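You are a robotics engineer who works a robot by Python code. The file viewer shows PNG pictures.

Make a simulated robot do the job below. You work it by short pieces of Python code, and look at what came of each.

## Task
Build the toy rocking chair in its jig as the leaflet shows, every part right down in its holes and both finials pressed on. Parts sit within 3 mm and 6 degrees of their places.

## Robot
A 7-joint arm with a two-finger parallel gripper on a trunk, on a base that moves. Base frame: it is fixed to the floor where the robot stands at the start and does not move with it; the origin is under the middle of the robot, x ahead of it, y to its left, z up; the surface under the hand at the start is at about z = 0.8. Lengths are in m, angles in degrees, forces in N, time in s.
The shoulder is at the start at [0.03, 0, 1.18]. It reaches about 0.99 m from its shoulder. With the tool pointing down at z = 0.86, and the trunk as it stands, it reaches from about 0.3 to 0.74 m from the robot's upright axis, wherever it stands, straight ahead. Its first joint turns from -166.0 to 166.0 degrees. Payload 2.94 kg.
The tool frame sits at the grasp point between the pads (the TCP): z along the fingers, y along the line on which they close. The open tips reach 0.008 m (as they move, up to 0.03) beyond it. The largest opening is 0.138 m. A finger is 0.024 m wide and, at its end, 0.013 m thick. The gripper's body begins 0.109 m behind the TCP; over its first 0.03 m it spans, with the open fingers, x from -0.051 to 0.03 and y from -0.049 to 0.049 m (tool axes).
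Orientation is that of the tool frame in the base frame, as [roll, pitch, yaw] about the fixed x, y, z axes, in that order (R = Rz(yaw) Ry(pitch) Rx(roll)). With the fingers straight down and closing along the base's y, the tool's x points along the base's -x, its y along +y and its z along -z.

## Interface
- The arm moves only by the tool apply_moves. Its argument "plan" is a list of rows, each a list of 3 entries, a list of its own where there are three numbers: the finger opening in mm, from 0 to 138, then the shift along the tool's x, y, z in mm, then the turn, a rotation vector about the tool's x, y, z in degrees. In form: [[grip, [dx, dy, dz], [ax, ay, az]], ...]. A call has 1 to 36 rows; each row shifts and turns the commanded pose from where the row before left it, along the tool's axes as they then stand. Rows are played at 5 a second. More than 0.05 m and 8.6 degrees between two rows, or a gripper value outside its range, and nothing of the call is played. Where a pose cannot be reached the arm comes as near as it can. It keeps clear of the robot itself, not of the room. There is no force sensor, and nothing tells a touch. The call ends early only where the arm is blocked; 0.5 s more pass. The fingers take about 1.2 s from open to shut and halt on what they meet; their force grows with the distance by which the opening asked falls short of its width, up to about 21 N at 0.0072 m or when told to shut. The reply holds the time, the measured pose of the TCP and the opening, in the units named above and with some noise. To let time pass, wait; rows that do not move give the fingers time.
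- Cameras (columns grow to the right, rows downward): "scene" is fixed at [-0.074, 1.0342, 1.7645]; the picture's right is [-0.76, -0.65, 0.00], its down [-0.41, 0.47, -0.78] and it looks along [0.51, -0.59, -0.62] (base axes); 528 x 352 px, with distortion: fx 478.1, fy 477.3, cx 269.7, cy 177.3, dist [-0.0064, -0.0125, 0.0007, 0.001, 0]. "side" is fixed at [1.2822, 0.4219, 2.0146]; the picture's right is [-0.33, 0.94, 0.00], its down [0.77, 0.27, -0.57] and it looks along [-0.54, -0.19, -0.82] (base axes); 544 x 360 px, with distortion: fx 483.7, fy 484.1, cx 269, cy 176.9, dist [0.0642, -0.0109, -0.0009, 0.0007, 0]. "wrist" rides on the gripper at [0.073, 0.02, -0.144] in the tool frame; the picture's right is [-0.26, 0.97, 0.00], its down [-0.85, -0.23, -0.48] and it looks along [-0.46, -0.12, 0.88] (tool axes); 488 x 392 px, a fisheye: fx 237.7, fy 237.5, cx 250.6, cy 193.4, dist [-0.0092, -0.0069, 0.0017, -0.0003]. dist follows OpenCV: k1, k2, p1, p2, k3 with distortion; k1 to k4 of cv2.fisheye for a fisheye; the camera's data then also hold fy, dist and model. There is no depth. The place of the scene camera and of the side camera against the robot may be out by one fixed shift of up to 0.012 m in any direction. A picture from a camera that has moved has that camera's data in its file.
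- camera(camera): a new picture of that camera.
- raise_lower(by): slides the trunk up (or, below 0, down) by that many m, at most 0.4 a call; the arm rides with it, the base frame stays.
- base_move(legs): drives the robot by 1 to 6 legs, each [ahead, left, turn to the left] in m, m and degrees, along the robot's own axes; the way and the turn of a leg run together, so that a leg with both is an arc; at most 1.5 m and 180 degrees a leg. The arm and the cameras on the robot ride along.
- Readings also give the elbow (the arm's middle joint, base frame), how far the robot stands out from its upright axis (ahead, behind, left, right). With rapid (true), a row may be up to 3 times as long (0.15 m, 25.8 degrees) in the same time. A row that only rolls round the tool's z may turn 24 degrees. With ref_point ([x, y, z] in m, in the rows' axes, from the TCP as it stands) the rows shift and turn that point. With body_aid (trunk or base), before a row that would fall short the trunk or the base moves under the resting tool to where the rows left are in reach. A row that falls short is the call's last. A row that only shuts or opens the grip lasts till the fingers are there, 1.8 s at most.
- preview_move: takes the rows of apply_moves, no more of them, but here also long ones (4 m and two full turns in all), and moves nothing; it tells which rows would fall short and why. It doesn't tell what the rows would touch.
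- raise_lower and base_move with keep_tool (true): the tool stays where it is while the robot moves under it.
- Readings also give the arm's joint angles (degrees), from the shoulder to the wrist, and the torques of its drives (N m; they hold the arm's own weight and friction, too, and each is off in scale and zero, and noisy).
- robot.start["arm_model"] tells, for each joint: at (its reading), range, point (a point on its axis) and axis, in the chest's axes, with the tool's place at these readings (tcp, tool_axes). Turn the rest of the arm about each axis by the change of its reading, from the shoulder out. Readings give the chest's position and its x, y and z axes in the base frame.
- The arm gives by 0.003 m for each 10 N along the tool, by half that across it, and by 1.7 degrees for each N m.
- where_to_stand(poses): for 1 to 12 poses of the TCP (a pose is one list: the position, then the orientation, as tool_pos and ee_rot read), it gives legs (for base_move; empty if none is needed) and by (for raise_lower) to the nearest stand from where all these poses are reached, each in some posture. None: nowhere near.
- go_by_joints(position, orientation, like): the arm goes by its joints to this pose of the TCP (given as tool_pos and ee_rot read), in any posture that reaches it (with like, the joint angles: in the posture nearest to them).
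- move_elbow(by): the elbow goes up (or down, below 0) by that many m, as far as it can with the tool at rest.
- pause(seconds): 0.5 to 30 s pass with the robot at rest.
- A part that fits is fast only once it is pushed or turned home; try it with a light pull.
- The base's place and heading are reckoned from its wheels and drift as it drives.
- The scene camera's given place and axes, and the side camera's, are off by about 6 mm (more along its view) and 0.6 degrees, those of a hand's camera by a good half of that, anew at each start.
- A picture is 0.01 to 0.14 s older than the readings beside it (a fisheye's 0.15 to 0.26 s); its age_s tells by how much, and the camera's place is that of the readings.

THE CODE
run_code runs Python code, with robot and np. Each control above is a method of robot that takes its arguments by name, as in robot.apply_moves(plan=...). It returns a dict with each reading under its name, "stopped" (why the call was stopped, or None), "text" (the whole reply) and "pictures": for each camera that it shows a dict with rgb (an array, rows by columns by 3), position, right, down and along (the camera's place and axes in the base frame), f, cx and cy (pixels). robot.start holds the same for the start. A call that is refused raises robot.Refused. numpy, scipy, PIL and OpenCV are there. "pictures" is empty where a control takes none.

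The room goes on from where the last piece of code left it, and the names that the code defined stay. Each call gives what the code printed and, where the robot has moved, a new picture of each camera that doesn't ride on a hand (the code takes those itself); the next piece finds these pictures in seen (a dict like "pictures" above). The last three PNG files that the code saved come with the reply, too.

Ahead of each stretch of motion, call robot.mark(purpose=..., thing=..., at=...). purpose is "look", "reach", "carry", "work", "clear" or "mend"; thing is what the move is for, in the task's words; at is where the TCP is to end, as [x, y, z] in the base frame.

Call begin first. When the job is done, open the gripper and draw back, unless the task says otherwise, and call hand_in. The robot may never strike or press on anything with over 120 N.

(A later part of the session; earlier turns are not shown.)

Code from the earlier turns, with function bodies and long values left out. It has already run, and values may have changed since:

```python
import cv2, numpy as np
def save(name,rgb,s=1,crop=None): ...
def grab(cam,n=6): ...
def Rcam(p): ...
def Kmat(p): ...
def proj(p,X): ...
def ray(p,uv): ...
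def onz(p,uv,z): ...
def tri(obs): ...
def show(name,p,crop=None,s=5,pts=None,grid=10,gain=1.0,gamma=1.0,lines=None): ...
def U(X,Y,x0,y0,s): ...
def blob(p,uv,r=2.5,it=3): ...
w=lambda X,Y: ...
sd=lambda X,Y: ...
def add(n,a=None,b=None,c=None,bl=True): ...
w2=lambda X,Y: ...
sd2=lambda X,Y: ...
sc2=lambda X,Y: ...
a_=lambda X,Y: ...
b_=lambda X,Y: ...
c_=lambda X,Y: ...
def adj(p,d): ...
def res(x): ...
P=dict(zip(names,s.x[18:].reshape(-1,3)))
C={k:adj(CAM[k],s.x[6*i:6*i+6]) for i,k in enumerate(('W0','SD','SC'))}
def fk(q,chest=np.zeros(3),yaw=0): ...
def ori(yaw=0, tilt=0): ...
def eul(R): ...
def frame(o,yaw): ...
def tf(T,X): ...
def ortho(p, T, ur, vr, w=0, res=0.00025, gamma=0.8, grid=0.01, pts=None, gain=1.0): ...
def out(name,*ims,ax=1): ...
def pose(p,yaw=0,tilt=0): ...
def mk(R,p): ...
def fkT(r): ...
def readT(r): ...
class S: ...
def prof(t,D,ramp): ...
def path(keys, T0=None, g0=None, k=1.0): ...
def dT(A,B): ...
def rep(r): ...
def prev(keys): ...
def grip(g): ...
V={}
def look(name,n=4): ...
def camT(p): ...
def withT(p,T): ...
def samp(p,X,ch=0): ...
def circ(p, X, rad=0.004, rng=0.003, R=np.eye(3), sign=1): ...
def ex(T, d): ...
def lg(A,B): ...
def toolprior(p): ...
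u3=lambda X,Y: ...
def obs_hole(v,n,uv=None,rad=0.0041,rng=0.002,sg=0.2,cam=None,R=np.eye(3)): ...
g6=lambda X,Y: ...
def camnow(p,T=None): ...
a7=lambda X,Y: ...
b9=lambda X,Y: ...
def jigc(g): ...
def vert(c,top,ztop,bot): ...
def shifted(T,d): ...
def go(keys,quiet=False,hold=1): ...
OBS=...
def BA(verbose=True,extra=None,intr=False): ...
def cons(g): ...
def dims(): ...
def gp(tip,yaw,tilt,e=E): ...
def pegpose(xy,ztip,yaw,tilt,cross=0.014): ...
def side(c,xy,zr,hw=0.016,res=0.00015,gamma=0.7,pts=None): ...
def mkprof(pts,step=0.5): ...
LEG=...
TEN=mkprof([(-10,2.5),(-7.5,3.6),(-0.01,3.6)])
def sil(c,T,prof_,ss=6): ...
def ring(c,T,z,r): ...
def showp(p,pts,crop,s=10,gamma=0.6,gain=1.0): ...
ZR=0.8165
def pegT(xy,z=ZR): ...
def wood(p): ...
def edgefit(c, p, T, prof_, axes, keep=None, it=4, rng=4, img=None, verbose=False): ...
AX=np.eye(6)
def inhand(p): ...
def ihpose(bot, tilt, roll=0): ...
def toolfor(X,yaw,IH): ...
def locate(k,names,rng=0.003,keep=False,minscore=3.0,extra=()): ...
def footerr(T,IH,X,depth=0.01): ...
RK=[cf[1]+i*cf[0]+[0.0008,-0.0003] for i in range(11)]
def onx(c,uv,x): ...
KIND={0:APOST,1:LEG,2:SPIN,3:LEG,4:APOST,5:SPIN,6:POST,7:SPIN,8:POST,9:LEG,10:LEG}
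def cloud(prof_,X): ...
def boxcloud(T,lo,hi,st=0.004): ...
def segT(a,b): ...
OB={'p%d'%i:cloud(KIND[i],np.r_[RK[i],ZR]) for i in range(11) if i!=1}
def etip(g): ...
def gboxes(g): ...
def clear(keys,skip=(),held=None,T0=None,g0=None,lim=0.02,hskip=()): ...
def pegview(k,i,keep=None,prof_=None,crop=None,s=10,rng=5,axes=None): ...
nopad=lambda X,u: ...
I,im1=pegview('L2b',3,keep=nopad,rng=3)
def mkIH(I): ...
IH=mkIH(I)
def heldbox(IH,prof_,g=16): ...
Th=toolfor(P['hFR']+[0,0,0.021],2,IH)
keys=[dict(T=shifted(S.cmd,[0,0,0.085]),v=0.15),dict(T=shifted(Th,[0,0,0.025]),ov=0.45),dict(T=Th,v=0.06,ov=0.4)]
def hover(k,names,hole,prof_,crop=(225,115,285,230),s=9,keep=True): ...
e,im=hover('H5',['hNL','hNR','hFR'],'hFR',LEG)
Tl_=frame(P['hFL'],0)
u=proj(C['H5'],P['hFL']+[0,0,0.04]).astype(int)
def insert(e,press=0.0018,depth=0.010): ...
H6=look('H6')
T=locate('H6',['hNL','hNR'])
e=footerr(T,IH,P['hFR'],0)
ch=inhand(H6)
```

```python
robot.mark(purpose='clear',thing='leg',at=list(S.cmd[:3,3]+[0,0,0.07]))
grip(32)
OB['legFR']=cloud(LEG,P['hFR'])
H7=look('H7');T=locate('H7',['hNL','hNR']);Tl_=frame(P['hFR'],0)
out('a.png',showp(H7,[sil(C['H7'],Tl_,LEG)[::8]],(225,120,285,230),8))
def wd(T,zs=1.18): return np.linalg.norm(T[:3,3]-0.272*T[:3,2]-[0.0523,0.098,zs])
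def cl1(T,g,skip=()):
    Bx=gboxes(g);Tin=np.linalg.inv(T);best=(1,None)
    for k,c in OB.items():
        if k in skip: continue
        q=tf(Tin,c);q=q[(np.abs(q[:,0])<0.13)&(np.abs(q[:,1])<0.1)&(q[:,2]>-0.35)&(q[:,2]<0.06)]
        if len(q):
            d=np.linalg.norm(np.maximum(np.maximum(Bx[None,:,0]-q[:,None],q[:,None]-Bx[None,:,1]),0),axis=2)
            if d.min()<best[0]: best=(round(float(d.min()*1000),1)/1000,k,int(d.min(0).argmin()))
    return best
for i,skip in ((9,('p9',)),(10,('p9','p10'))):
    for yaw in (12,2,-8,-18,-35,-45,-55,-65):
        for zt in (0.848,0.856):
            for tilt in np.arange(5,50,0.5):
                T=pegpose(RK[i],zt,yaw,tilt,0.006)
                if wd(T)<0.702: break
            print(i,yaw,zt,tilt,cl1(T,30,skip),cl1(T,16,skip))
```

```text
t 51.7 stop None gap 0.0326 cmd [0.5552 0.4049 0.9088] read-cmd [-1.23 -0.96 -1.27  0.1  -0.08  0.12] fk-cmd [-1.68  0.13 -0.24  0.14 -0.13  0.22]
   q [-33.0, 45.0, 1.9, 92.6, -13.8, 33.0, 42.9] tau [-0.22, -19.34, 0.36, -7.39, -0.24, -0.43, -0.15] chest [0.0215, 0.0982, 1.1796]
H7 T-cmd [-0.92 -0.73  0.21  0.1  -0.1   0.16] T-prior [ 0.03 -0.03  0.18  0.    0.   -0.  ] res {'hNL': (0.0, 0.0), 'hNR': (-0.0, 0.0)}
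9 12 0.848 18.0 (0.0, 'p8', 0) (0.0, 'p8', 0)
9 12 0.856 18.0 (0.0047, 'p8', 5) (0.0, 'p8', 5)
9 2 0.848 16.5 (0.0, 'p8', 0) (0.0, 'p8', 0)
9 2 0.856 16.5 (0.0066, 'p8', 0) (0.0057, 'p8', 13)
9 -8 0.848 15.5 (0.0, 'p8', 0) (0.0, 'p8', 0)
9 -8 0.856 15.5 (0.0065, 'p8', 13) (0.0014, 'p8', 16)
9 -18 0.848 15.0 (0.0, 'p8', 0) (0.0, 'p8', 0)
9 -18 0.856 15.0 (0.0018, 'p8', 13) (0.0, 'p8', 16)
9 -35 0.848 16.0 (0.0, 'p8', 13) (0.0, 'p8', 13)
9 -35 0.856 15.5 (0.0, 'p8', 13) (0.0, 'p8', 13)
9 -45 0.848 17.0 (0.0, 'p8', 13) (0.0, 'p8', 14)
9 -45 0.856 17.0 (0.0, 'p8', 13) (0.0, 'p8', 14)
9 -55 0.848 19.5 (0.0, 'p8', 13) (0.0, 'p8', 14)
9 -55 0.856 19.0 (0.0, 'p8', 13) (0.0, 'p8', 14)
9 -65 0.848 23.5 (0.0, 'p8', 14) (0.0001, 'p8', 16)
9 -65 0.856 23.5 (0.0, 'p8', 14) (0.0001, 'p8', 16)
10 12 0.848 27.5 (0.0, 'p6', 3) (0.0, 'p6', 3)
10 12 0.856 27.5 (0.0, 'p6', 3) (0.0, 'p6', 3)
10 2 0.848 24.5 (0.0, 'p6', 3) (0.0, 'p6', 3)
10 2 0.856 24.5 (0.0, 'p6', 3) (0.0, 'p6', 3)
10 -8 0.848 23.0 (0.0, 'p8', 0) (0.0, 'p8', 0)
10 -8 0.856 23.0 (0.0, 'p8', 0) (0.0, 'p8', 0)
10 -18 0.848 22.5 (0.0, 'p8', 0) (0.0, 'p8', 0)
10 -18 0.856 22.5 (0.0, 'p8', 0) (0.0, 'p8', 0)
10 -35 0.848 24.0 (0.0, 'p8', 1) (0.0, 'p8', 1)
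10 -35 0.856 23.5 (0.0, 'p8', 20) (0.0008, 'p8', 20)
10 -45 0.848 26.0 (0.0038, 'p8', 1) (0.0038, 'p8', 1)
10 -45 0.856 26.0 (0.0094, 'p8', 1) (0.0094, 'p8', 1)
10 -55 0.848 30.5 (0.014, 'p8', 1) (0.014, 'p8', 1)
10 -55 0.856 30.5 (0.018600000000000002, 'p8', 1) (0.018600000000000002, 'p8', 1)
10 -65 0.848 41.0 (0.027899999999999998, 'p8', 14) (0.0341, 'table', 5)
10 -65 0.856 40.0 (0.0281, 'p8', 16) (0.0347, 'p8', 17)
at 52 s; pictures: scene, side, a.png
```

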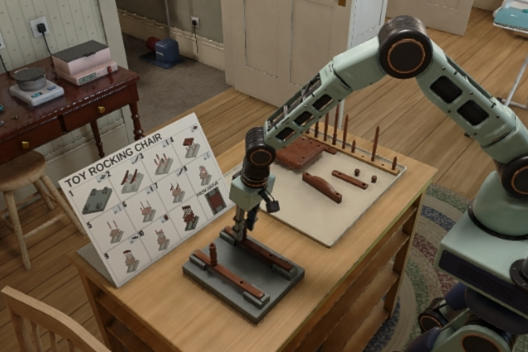

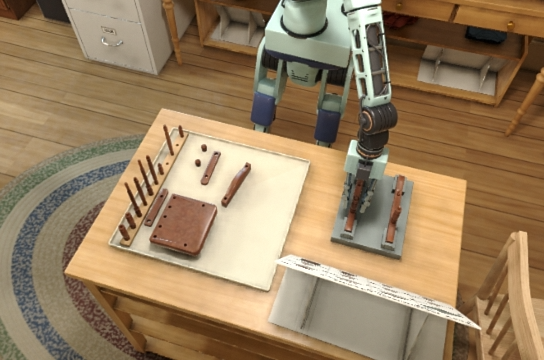

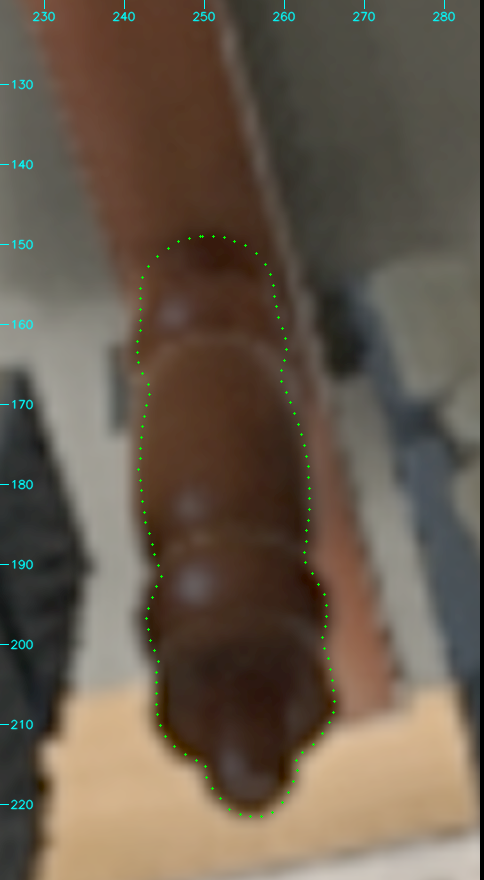

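```python
Tg=pegpose(RK[9],0.8575,0,16.5,0.006)
keys=[dict(T=shifted(S.cmd,[0,0,0.085]),v=0.15),dict(T=shifted(Tg,[0,0,0.11]),g=34,ov=0.45),dict(T=shifted(Tg,[0,0,0.035]),v=0.11,ov=0.35)]
b=clear(keys,lim=0.025)
b=clear([dict(T=Tg,v=0.05)],T0=keys[-1]['T'],g0=34,lim=0.025)
print(robot.preview_move(plan=path([dict(T=keys[1]['T']),dict(T=Tg)])[0])['text'])
```

```text
24 rows; clear mm (row, box): {'rockR': (23.6, 0, 13), 'legFR': (8.2, 0, 13), 'p8': (8.3, 17, 13), 'p9': (14.0, 23, 5)} every row is in reach
6 rows; clear mm (row, box): {'p8': (8.1, 5, 0), 'p9': (9.6, 3, 5), 'p10': (21.5, 3, 5), 'p6': (14.9, 5, 3)} 
every row is in reach
at 52 s; pictures: scene, side
```

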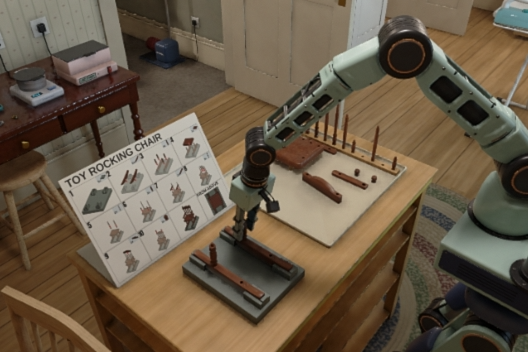

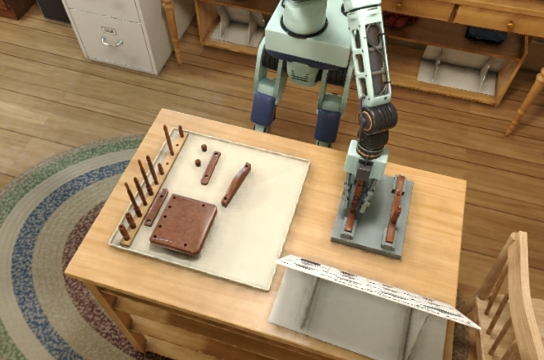

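```python
keys=[dict(T=shifted(S.cmd,[0,0,0.085]),v=0.15),dict(T=shifted(Tg,[0,0,0.125]),g=34,ov=0.45),dict(T=shifted(Tg,[0,0,0.035]),v=0.11,ov=0.25)]
b=clear(keys,lim=0.025)
robot.mark(purpose='reach',thing='leg',at=list(Tg[:3,3]))
go(keys)
p=look('L3');T=locate('L3',['s1','s2','s3','s4','s6','s7','a2s']);c=C['L3']
show('a.png',p,None,3,lines=[sil(c,pegT(RK[i]),KIND[i])[::6] for i in (6,7,8,9,10)],grid=20,gamma=0.8)
show('b.png',grab('scene',4),(255,20,375,160),8,gamma=0.7)
```

```text
25 rows; clear mm (row, box): {'rockR': (23.7, 0, 13), 'legFR': (8.2, 0, 13), 'p8': (11.9, 17, 13), 'p9': (14.0, 24, 5)} every row is in reach
t 57.0 stop None gap 0.0332 cmd [ 0.7782 -0.16    0.9198] read-cmd [-0.49 -0.11 -1.63  0.1   0.1   0.03] fk-cmd [-1.49 -0.59 -1.19  0.17  0.03 -0.12]
   q [24.8, 73.1, 10.5, 34.8, -4.2, 57.2, -21.2] tau [-0.36, -24.73, 1.17, -9.38, 0.03, -0.49, -0.12] chest [0.0216, 0.0982, 1.1793]
L3 T-cmd [-1.42 -1.8   0.71  0.22  0.06 -0.13] T-prior [-0.49 -1.42  1.39  0.08  0.   -0.04] res {'s1': (-0.1, 0.2), 's2': (0.2, -0.3), 's3': (0.1, -0.1), 's4': (-0.2, -0.2), 's6': (0.1, 0.2), 's7': (0.1, 0.2), 'a2s': (-0.3, 0.2)}
at 57 s; pictures: scene, side, a.png, b.png
```

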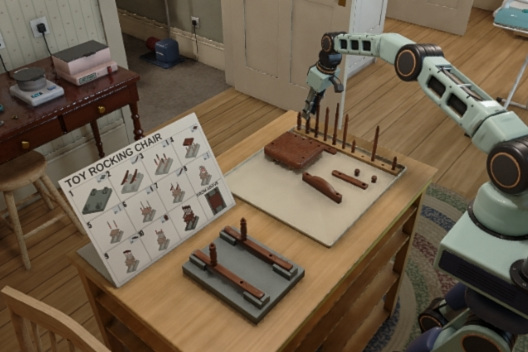

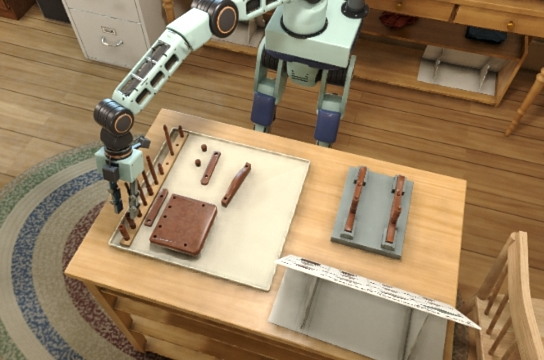

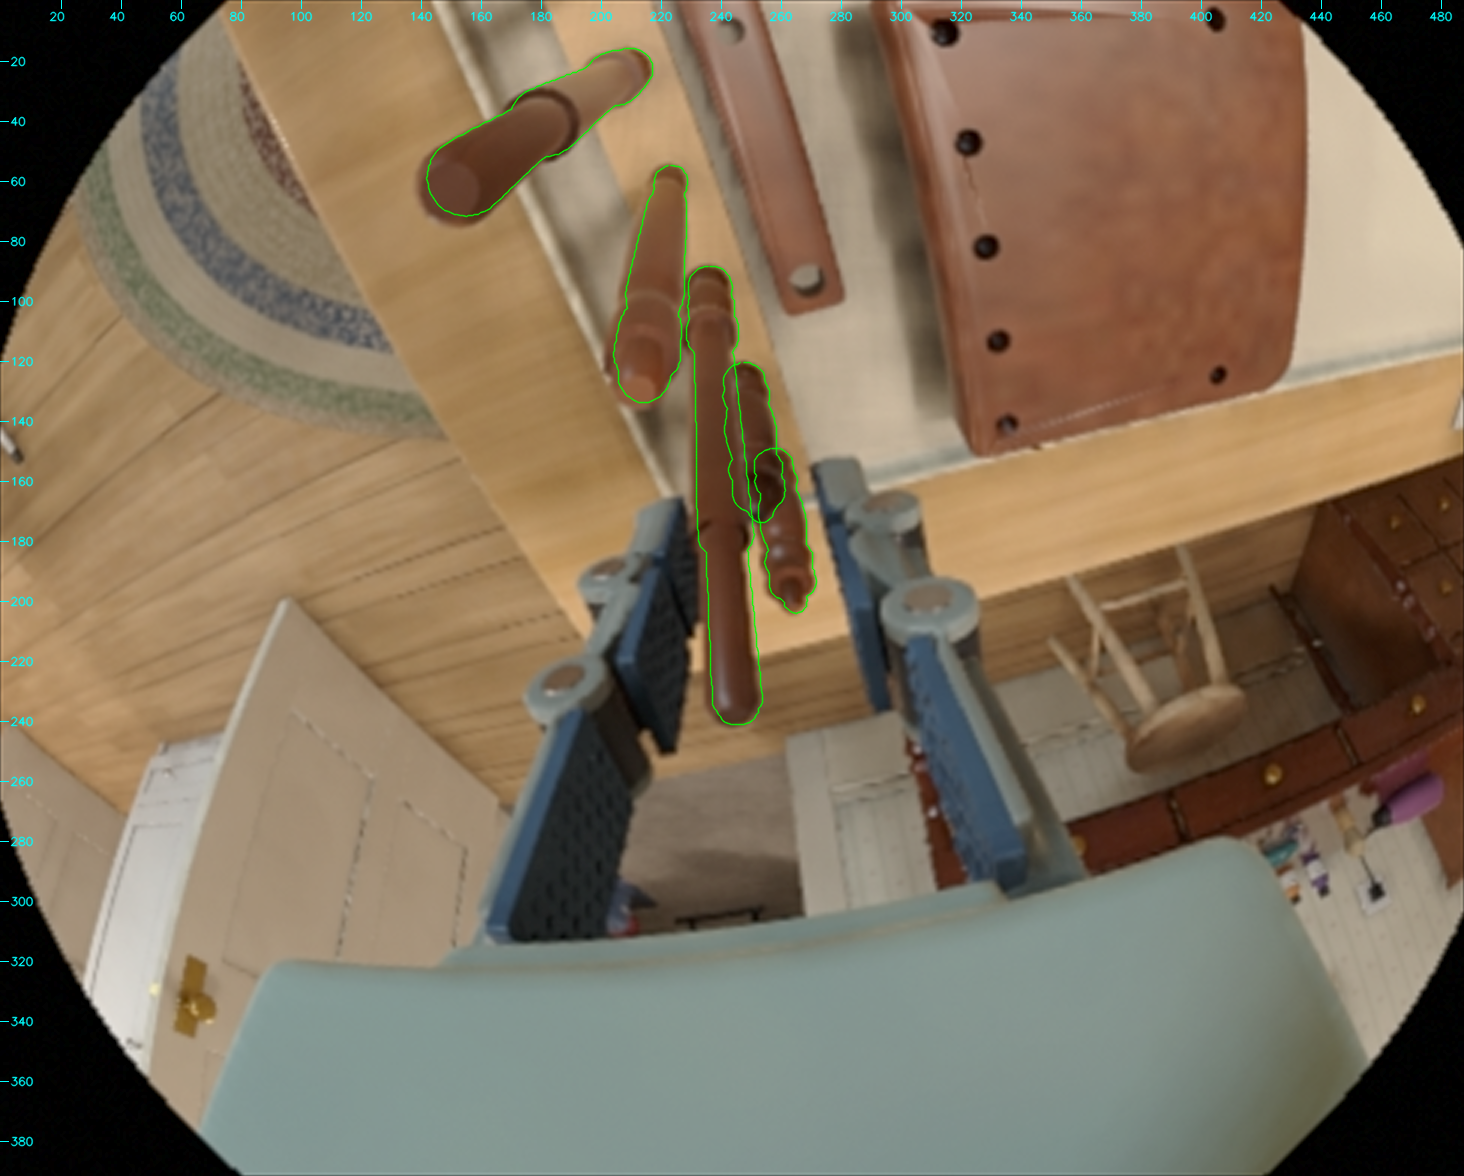

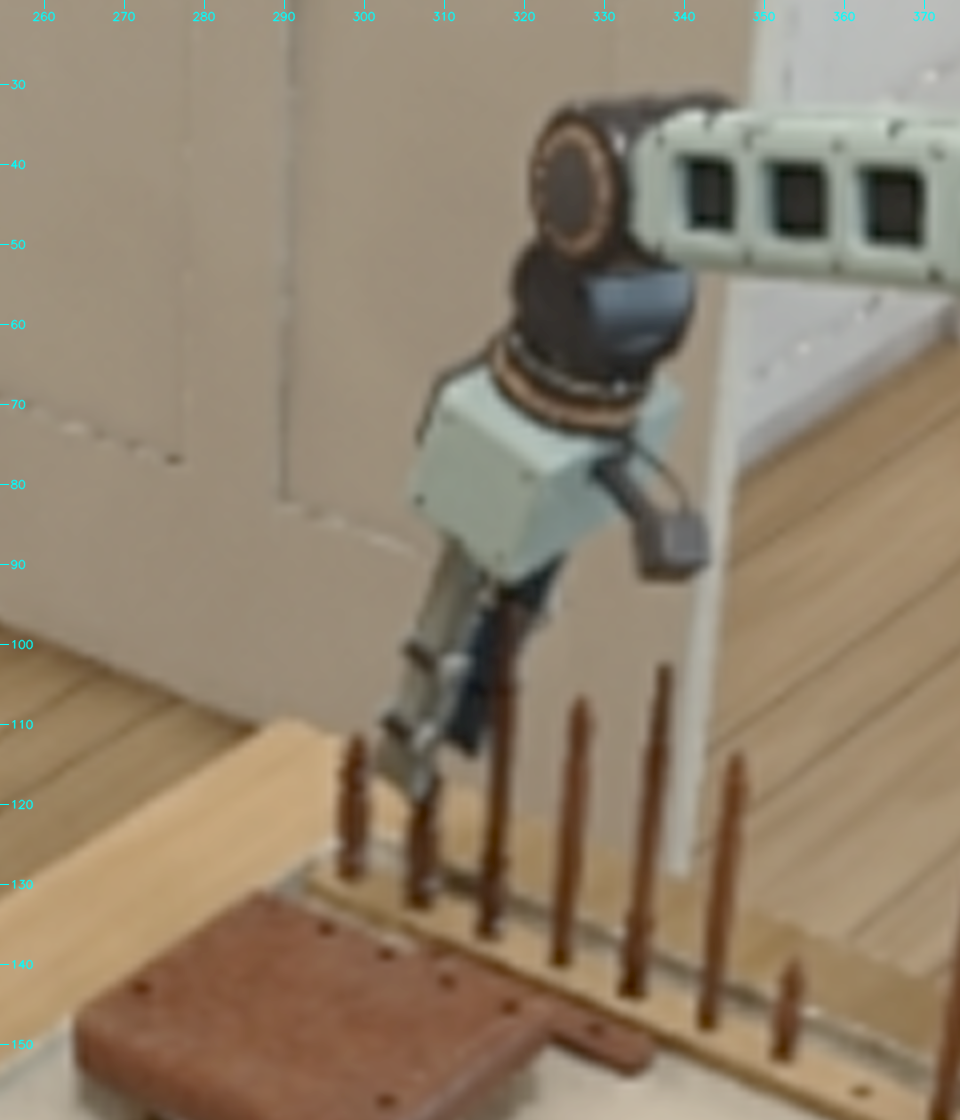

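```python
T=locate('L3',['s1','s2','s3','s4','s6','s7','a2s'],keep=True)
P['s5']=circ(C['L3'],onz(C['L3'],u3(1007,424),P['s4'][2]))[0];P['a2b']=onz(C['L3'],u3(806,281),P['a2s'][2]);print(P['s5'],P['a2b'])
Tg2=shifted(Tg,[0.001,0.0014,-0.0005])
go([dict(T=Tg2,g=28,v=0.05,ramp=0.4)])
p=look('L3a');T=locate('L3a',['s2','s3','s4','s5','s7']);print(tf(np.linalg.inv(T),np.r_[RK[9],ZR])*1000,tf(np.linalg.inv(T),np.r_[RK[8],0.98])*1000)
c=C['L3a'];show('a.png',p,(170,60,350,330),5,lines=[sil(c,pegT(RK[i]),KIND[i])[::6] for i in (7,8,9,10)],grid=20,gamma=0.7)
```

```text
L3 T-cmd [-1.42 -1.8   0.71  0.22  0.06 -0.13] T-prior [-0.49 -1.42  1.39  0.08  0.   -0.04] res {'s1': (-0.1, 0.2), 's2': (0.2, -0.3), 's3': (0.1, -0.1), 's4': (-0.2, -0.2), 's6': (0.1, 0.2), 's7': (0.1, 0.2), 'a2s': (-0.3, 0.2)}
[ 0.8056 -0.0769  0.8483] [ 0.7544 -0.1308  0.8147]
t 59.0 stop None gap 0.0285 cmd [ 0.7792 -0.1586  0.8843] read-cmd [-1.29  0.39  0.27  0.1   0.2   0.03] fk-cmd [-1.04  0.13 -0.39  0.18  0.15 -0.06]
   q [24.4, 76.7, 10.3, 33.2, -4.2, 55.3, -21.4] tau [-0.36, -24.93, 1.39, -9.1, 0.03, -0.53, -0.13] chest [0.0216, 0.0982, 1.1793]
L3a T-cmd [-1.23 -1.61 -0.12  0.22  0.16 -0.2 ] T-prior [-0.72 -1.56 -0.48  0.04  0.01 -0.09] res {'s2': (0.0, 0.0), 's3': (0.1, 0.1), 's4': (-0.2, -0.2), 's5': (-0.0, 0.1), 's7': (0.0, 0.1)}
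[12.6932 -0.0165 66.8369] [   3.1395   -0.9432 -100.7467]
at 59 s; pictures: scene, side, a.png
```

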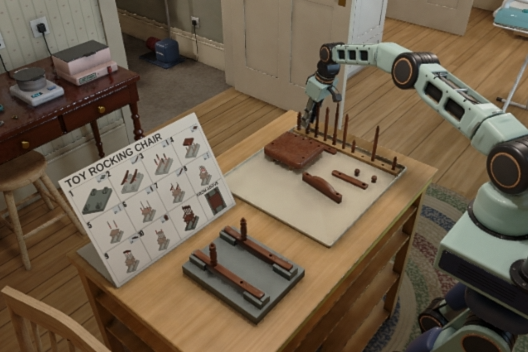

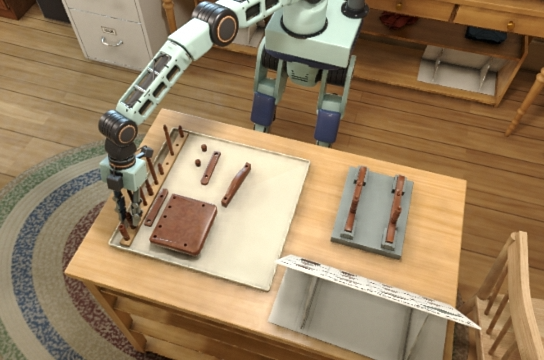

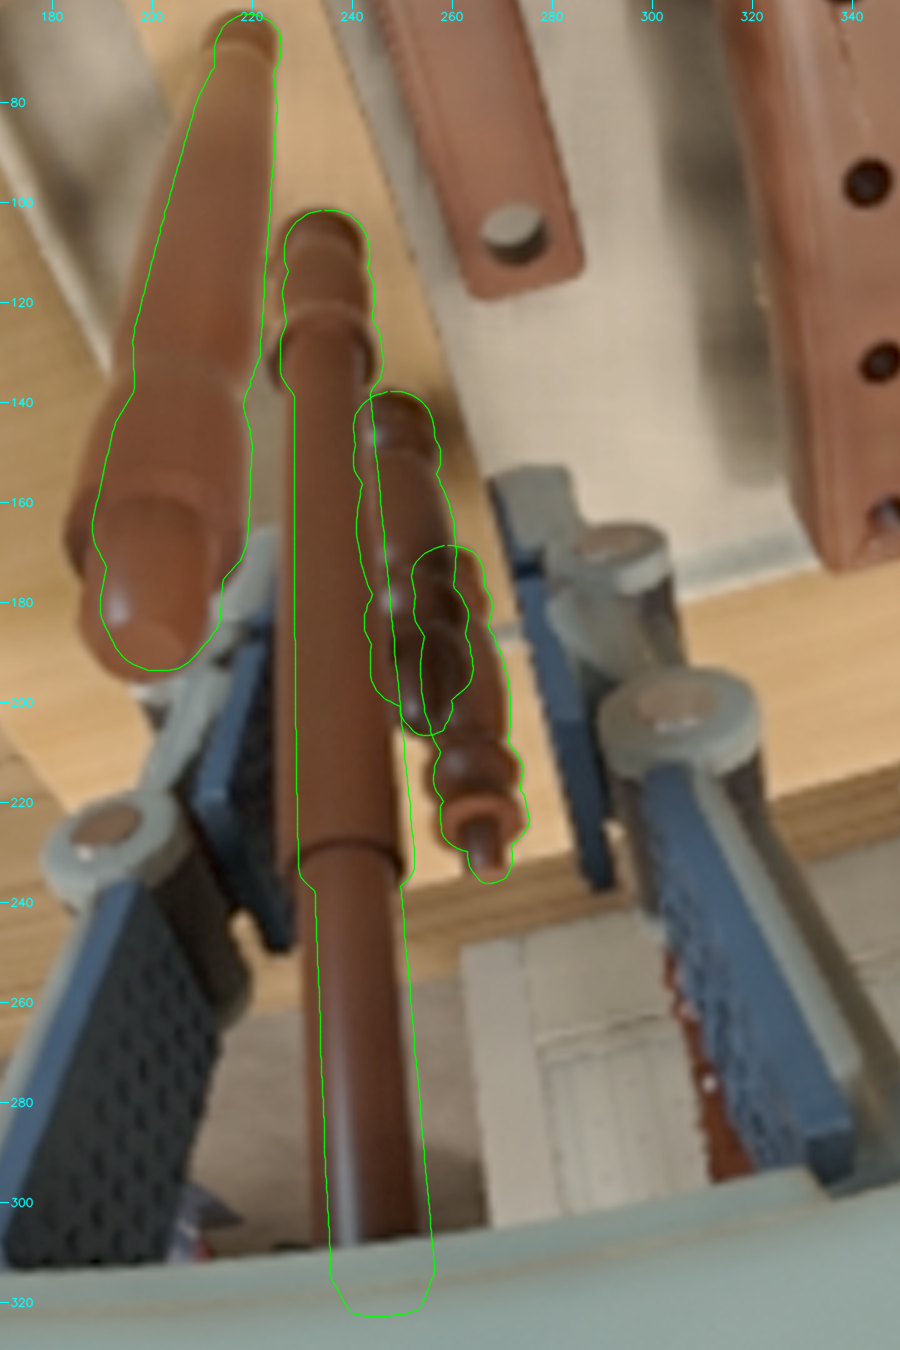

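```python
grip(0)
p=look('L3b');T=locate('L3b',['s2','s3','s4','s5','s7']);c=C['L3b']
Tp,pt=edgefit(c,p,pegT(RK[9]),LEG,AX[:2],keep=lambda X,u:((X[:,2]<0.02)&(u[:,0]>246))|((X[:,2]>0.066)&(u[:,0]>250)),rng=2.5,verbose=True)
I=np.linalg.inv(T)@Tp;print(I[:3,3]);IH=mkIH(I);OB.pop('p9')
out('a.png',showp(p,[sil(inhand(p),IH,LEG)[::8]],(225,125,285,220),10))
Th=toolfor(P['hNL']+[0,0,0.024],2,IH)
keys=[dict(T=shifted(S.cmd,[0,0,0.11]),v=0.13),dict(T=shifted(Th,[0,0,0.035]),ov=0.25),dict(T=Th,v=0.07,ov=0.4)]
b=clear(keys,held=heldbox(IH,LEG),hskip=('table',))
```

```text
t 59.8 stop None gap 0.0167 cmd [ 0.7792 -0.1586  0.8843] read-cmd [-1.29  0.39  0.27  0.1   0.2   0.03] fk-cmd [-0.99  0.   -1.03  0.19  0.15 -0.08]
   q [24.4, 76.8, 10.3, 33.1, -4.2, 55.3, -21.4] tau [-0.25, -24.47, 1.23, -9.45, 0.03, -0.52, -0.11] chest [0.0216, 0.0982, 1.1793]
L3b T-cmd [-1.13 -1.51 -0.11  0.19  0.15 -0.19] T-prior [-0.63 -1.46 -0.32  0.01 -0.   -0.07] res {'s2': (0.0, 0.0), 's3': (0.1, -0.0), 's4': (-0.3, -0.2), 's5': (0.0, 0.1), 's7': (0.0, 0.0)}
  n 56 / 60 rms 0.31 grow px -0.44
[0.0122 0.0004 0.067 ]
28 rows; clear mm (row, box): {'p6': (17.4, 0, 3), 'p8': (4.4, 0, 13), 'p10': (15.8, 2, 21), 'legFR': (16.8, 20, 21), 'rockL': (9.8, 27, 21)} every row is in reach
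at 60 s; pictures: scene, side, a.png
```

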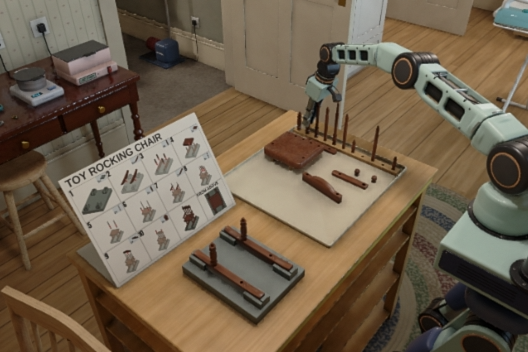

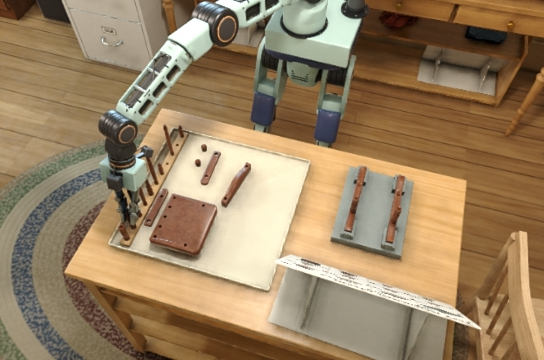

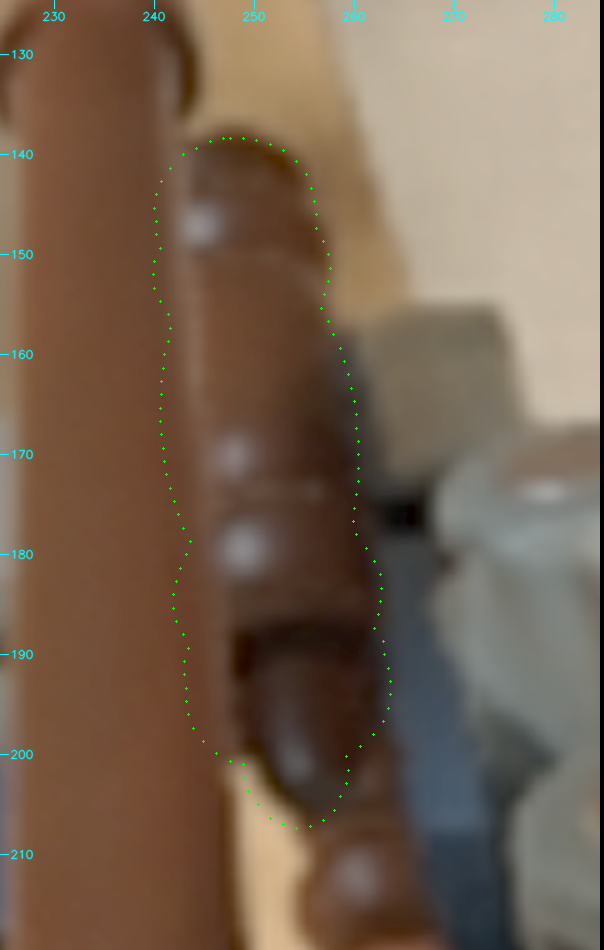

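```python
keys=[dict(T=shifted(S.cmd,[0,0,0.11]),v=0.13),dict(T=shifted(Th,[0,0,0.045]),ov=0.25),dict(T=Th,v=0.08,ov=0.4)]
robot.mark(purpose='carry',thing='leg',at=list(Th[:3,3]-[0,0,0.024]))
go(keys)
e,im=hover('H8',['hNL','hNR'],'hNL',LEG,keep=False)
c=C['H8'];out('a.png',im);show('b.png',V['H8'],None,3,lines=[sil(c,frame(P[k],0),LEG)[::6] for k in ('hFL','hFR')],pts=[proj(c,P[n]) for n in P if n[0] in 'hj'],grid=20,gamma=0.8)
```

```text
t 66.1 stop None gap 0.0167 cmd [0.4571 0.5124 0.9488] read-cmd [-2.26  0.78  2.2  -0.01  0.15  0.  ] fk-cmd [-1.45  0.09  1.05  0.15  0.22  0.12]
   q [-53.5, 39.5, -2.8, 95.8, -18.0, 35.3, 63.2] tau [-0.37, -18.9, -0.4, -7.5, -0.4, -0.37, -0.07] chest [0.0217, 0.0983, 1.1796]
H8 T-cmd [-1.63  0.44  2.74  0.13  0.17  0.01] T-prior [-0.32 -0.15  0.18  0.02  0.01 -0.06] res {'hNL': (0.0, 0.1), 'hNR': (-0.0, -0.1)}
  tip-hole mm [-1.86  0.61 16.72] lean [ 0.17 -0.13]
at 66 s; pictures: scene, side, a.png, b.png
```

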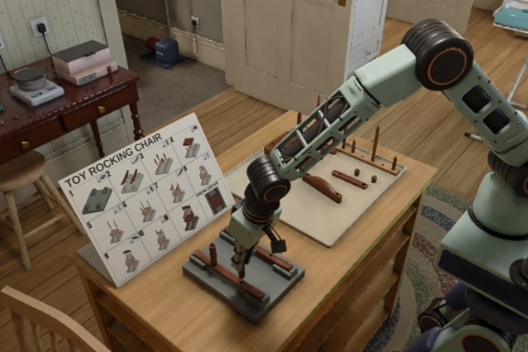

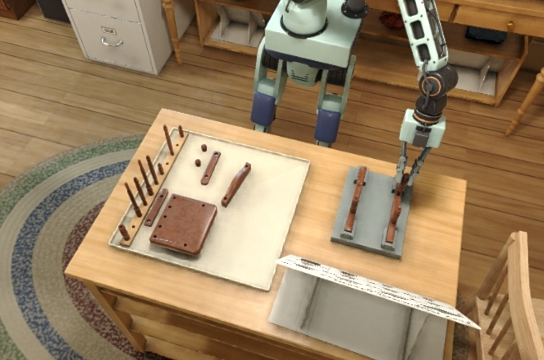

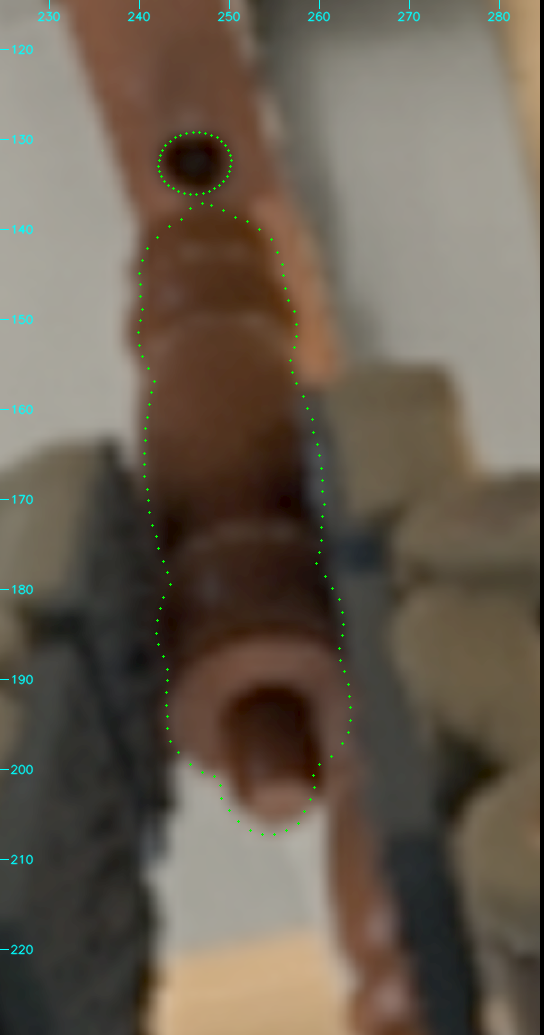

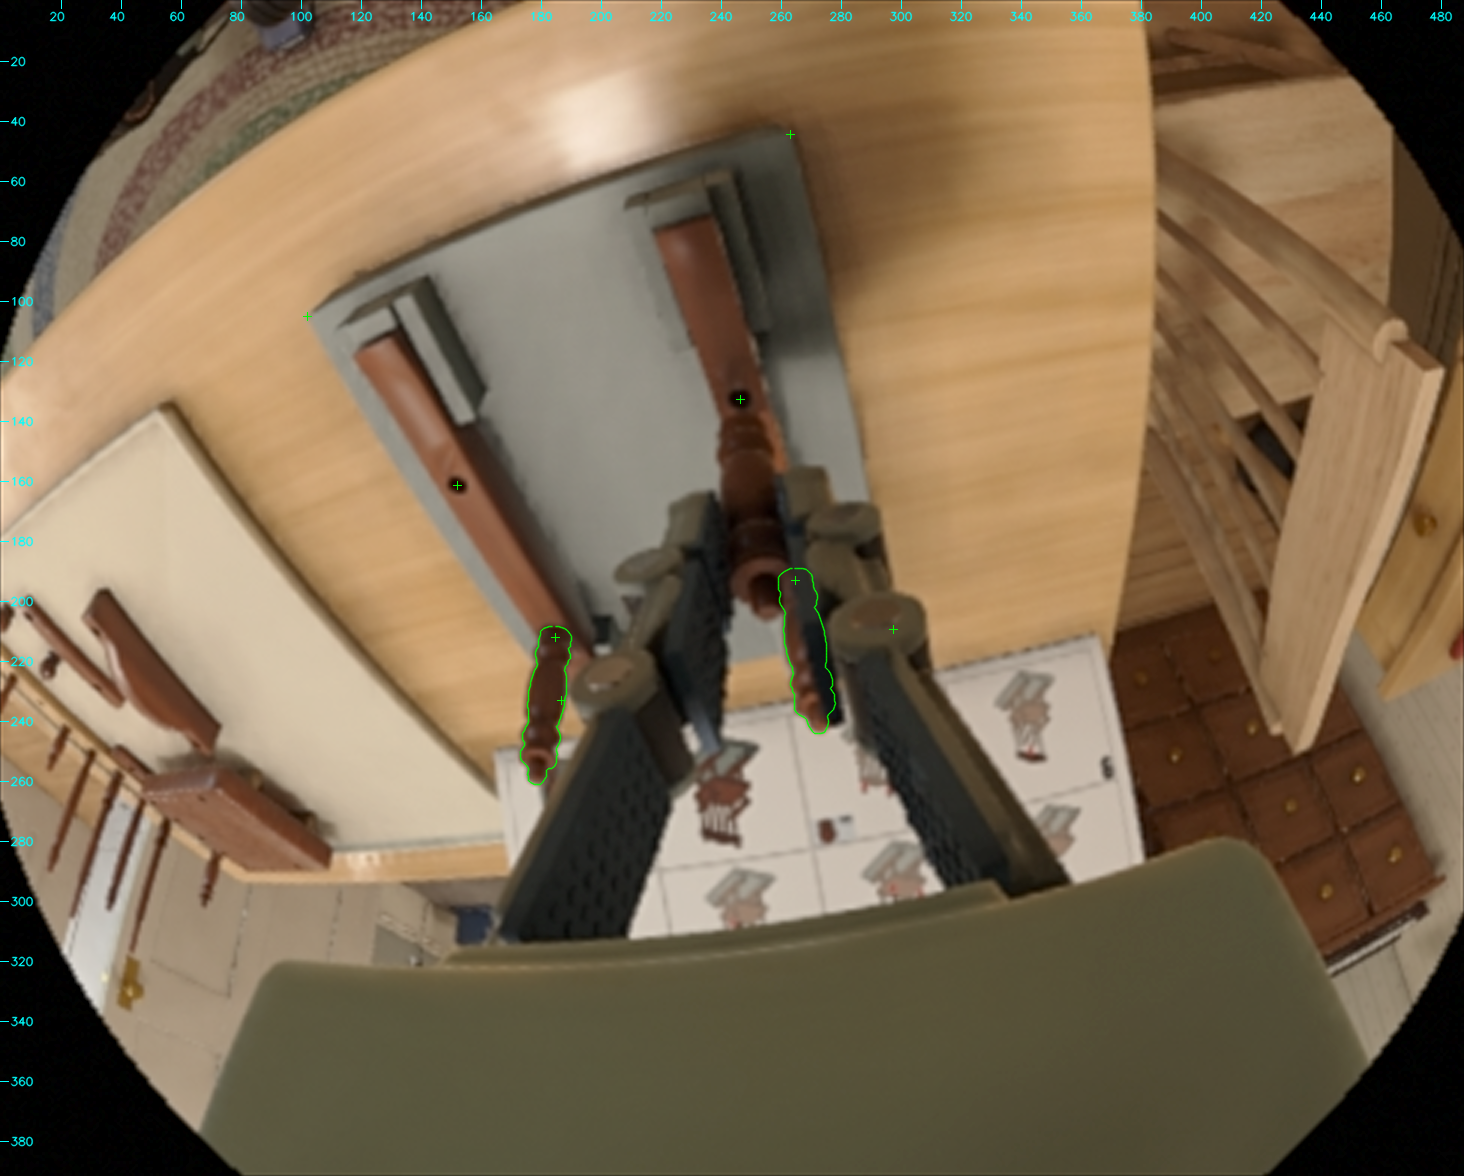

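```python
IH=ihpose([IH[0,3]+0.0004,-0.0008,IH[2,3]],16.3,roll=0.6)
e=footerr(V['H8']['T'],IH,P['hNL'])
insert(e)
H9=look('H9');T=locate('H9',['hNR']);e=footerr(T,IH,P['hNL'],0);ch=inhand(H9)
out('a.png',showp(H9,[sil(ch,IH,LEG)[::8]],(225,120,285,230),9),show(None,grab('scene',3),(205,215,285,300),11,gamma=0.7))
```

```text
tip-hole mm [-2.22  0.   16.61] lean [0.1  0.45]
t 68.0 stop None gap 0.0167 cmd [0.4593 0.5124 0.9204] read-cmd [-2.68 -0.42  3.31 -0.1   0.05 -0.03] fk-cmd [-1.64  0.35  3.18  0.08  0.11  0.02]
   q [-54.0, 42.6, -3.6, 95.5, -18.4, 32.6, 64.2] tau [-1.01, -16.32, 0.29, -6.63, -0.07, -0.55, -0.08] chest [0.0213, 0.0978, 1.1797]
H9 T-cmd [-1.33  0.28  3.84  0.12  0.09  0.07] T-prior [ 0.35  0.32  0.01  0.   -0.    0.01] res {'hNR': (0.0, 0.0)}
  tip-hole mm [ 0.41 -0.09 -0.69] lean [0.02 0.46]
at 68 s; pictures: scene, side, a.png
```

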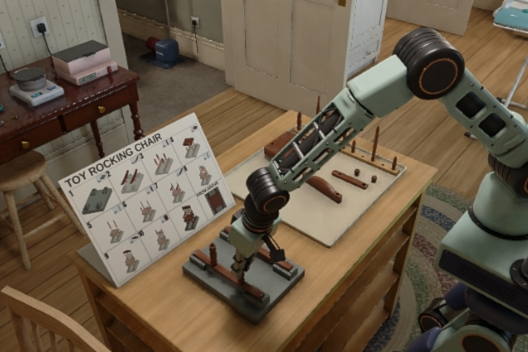

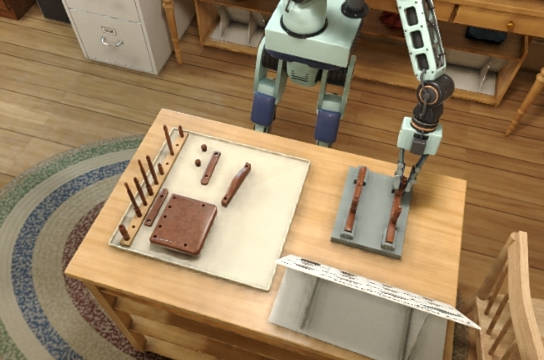

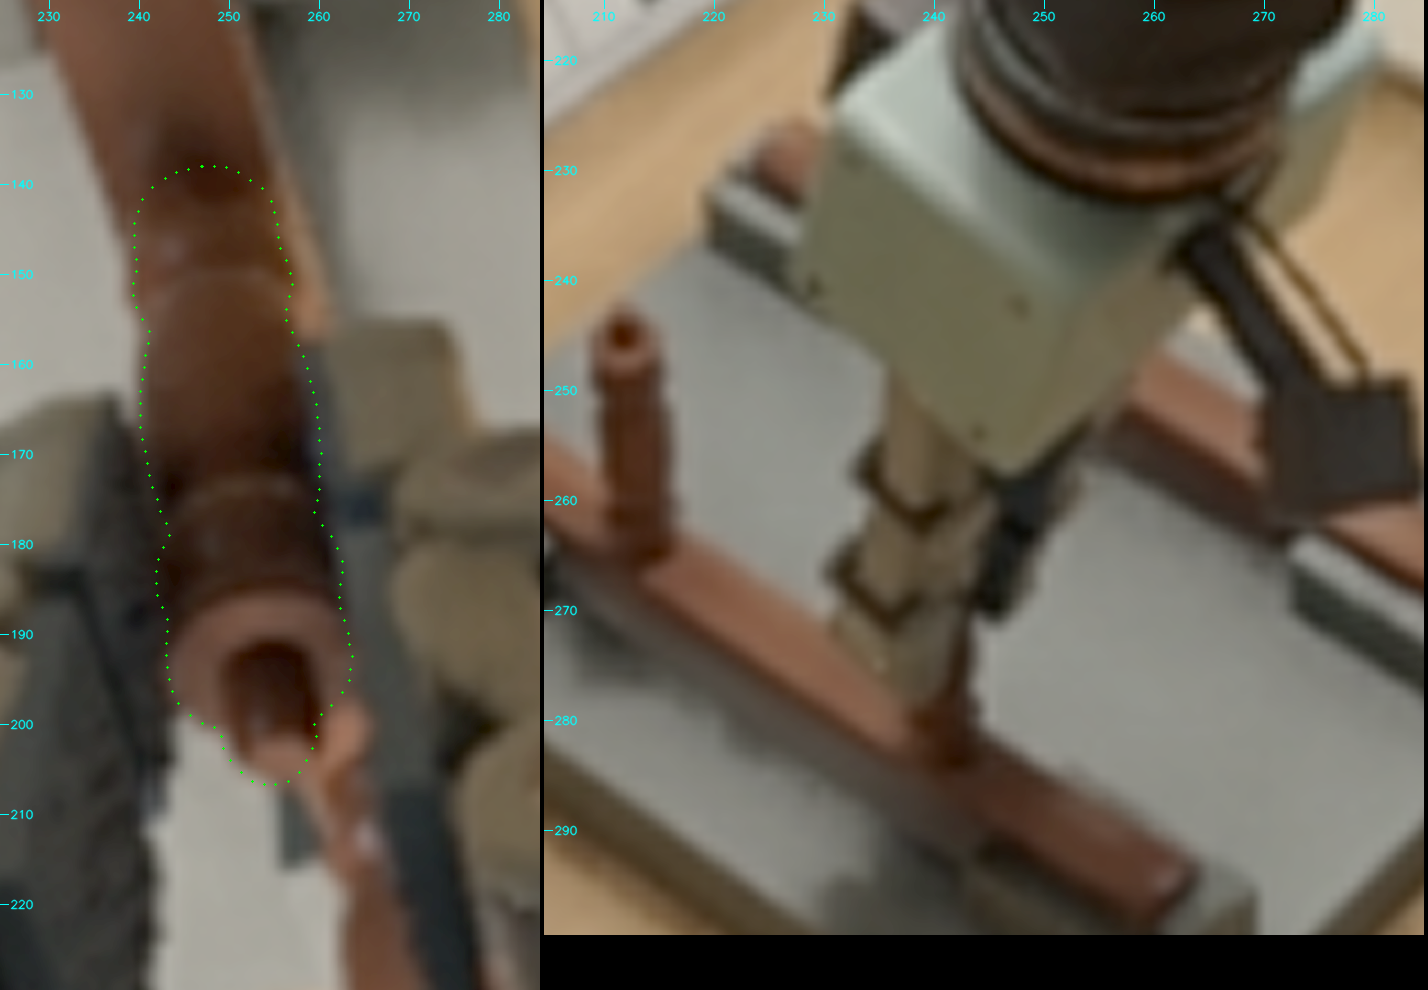

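```python
robot.mark(purpose='clear',thing='leg',at=list(S.cmd[:3,3]+[0,0,0.06]))
grip(32)
OB['legNL']=cloud(LEG,P['hNL'])
p=look('H10');T=locate('H10',['hNR']);Tl_=frame(P['hNL'],0)
out('a.png',showp(p,[sil(C['H10'],Tl_,LEG)[::8]],(225,120,285,230),8))
for tilt in np.arange(5,50,0.5):
    Tg=pegpose(RK[10]+[0.001,0.0012],0.845,-55,tilt,0.016)
    if wd(Tg)<0.702: break
print(tilt)
back=-Tg[:3,2].copy();back[2]=0;back/=np.linalg.norm(back)
keys=[dict(T=shifted(S.cmd,[0,0,0.07]),v=0.15),dict(T=shifted(Tg,back*0.06+[0,0,0.075]),g=34,ov=0.4),dict(T=Tg,g=32,v=0.1,ov=0.5)]
b=clear(keys,lim=0.025)
```

```text
t 68.7 stop None gap 0.0318 cmd [0.4593 0.5124 0.9204] read-cmd [-1.18  0.08  0.81 -0.1   0.05 -0.03] fk-cmd [-1.58  0.81  0.68  0.11  0.04  0.13]
   q [-54.1, 42.8, -3.7, 95.6, -18.5, 32.2, 64.3] tau [0.14, -18.85, 0.0, -7.04, -0.3, -0.35, -0.12] chest [0.0215, 0.0981, 1.1796]
H10 T-cmd [-1.62  1.12  0.24  0.06  0.08  0.08] T-prior [-0.28  1.02 -0.9   0.03  0.   -0.  ] res {'hNR': (0.0, -0.0)}
32.0
26 rows; clear mm (row, box): {'legNL': (8.3, 0, 13), 'legFR': (22.1, 7, 5), 'p8': (13.2, 25, 1), 'p10': (6.5, 25, 13)} every row is in reach
at 69 s; pictures: scene, side, a.png
```

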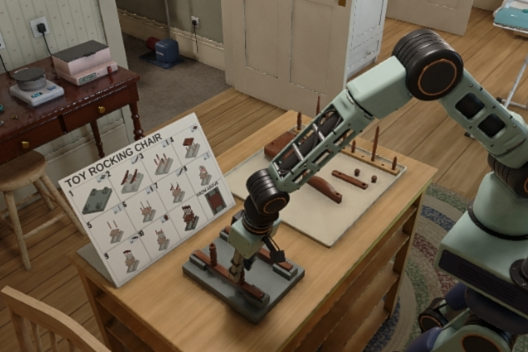

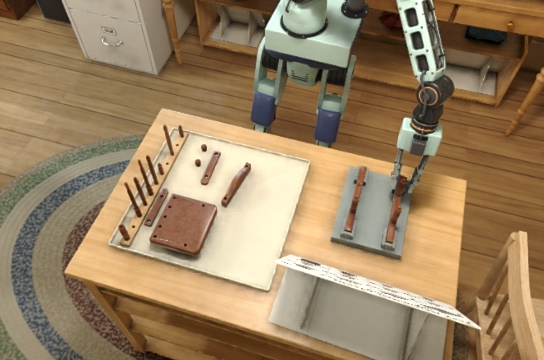

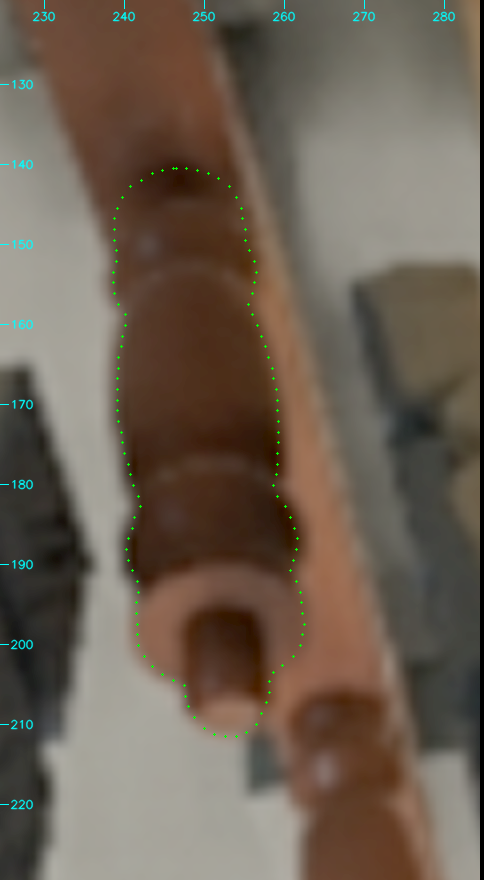

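```python
robot.mark(purpose='reach',thing='leg',at=list(Tg[:3,3]))
go(keys)
I,im=pegview('L4a',10);out('a.png',im)
T=locate('L4a',['s1','s2','s3','s4','s5','s6','s7','a2s','a2b'],keep=True);c=C['L4a']
show('b.png',V['L4a'],None,3,lines=[sil(c,pegT(RK[i]),KIND[i])[::6] for i in (7,8,10)],pts=[proj(c,P[n]) for n in P if n[0] in 'sa'],grid=20,gamma=0.8)
```

```text
t 74.2 stop None gap 0.0332 cmd [ 0.8198 -0.152   0.8692] read-cmd [-1.36  0.26 -0.27  0.08  0.06  0.  ] fk-cmd [-1.25  0.64 -0.66  0.16  0.08  0.02]
   q [5.9, 81.4, -17.9, 32.2, -8.4, 45.6, 54.4] tau [-0.69, -25.23, -2.15, -8.99, -0.74, -0.7, -0.07] chest [0.022, 0.0972, 1.1793]
  n 298 / 299 rms 0.29 grow px 0.19
peg-RK [ 0.3 -0.4] foot in tool [20.2 -0.6 49.4]
L4a T-cmd [-2.44  0.93  0.6   0.09 -0.27 -0.17] T-prior [-0.99  0.34  0.63 -0.05 -0.33 -0.14] res {'s1': (0.1, 0.2), 's2': (-0.1, -0.2), 's3': (0.2, -0.2), 's4': (-0.7, 0.1), 's5': (0.2, -0.0), 'a2s': (0.1, -0.2), 'a2b': (-0.1, 0.5)}
at 74 s; pictures: scene, side, a.png, b.png
```

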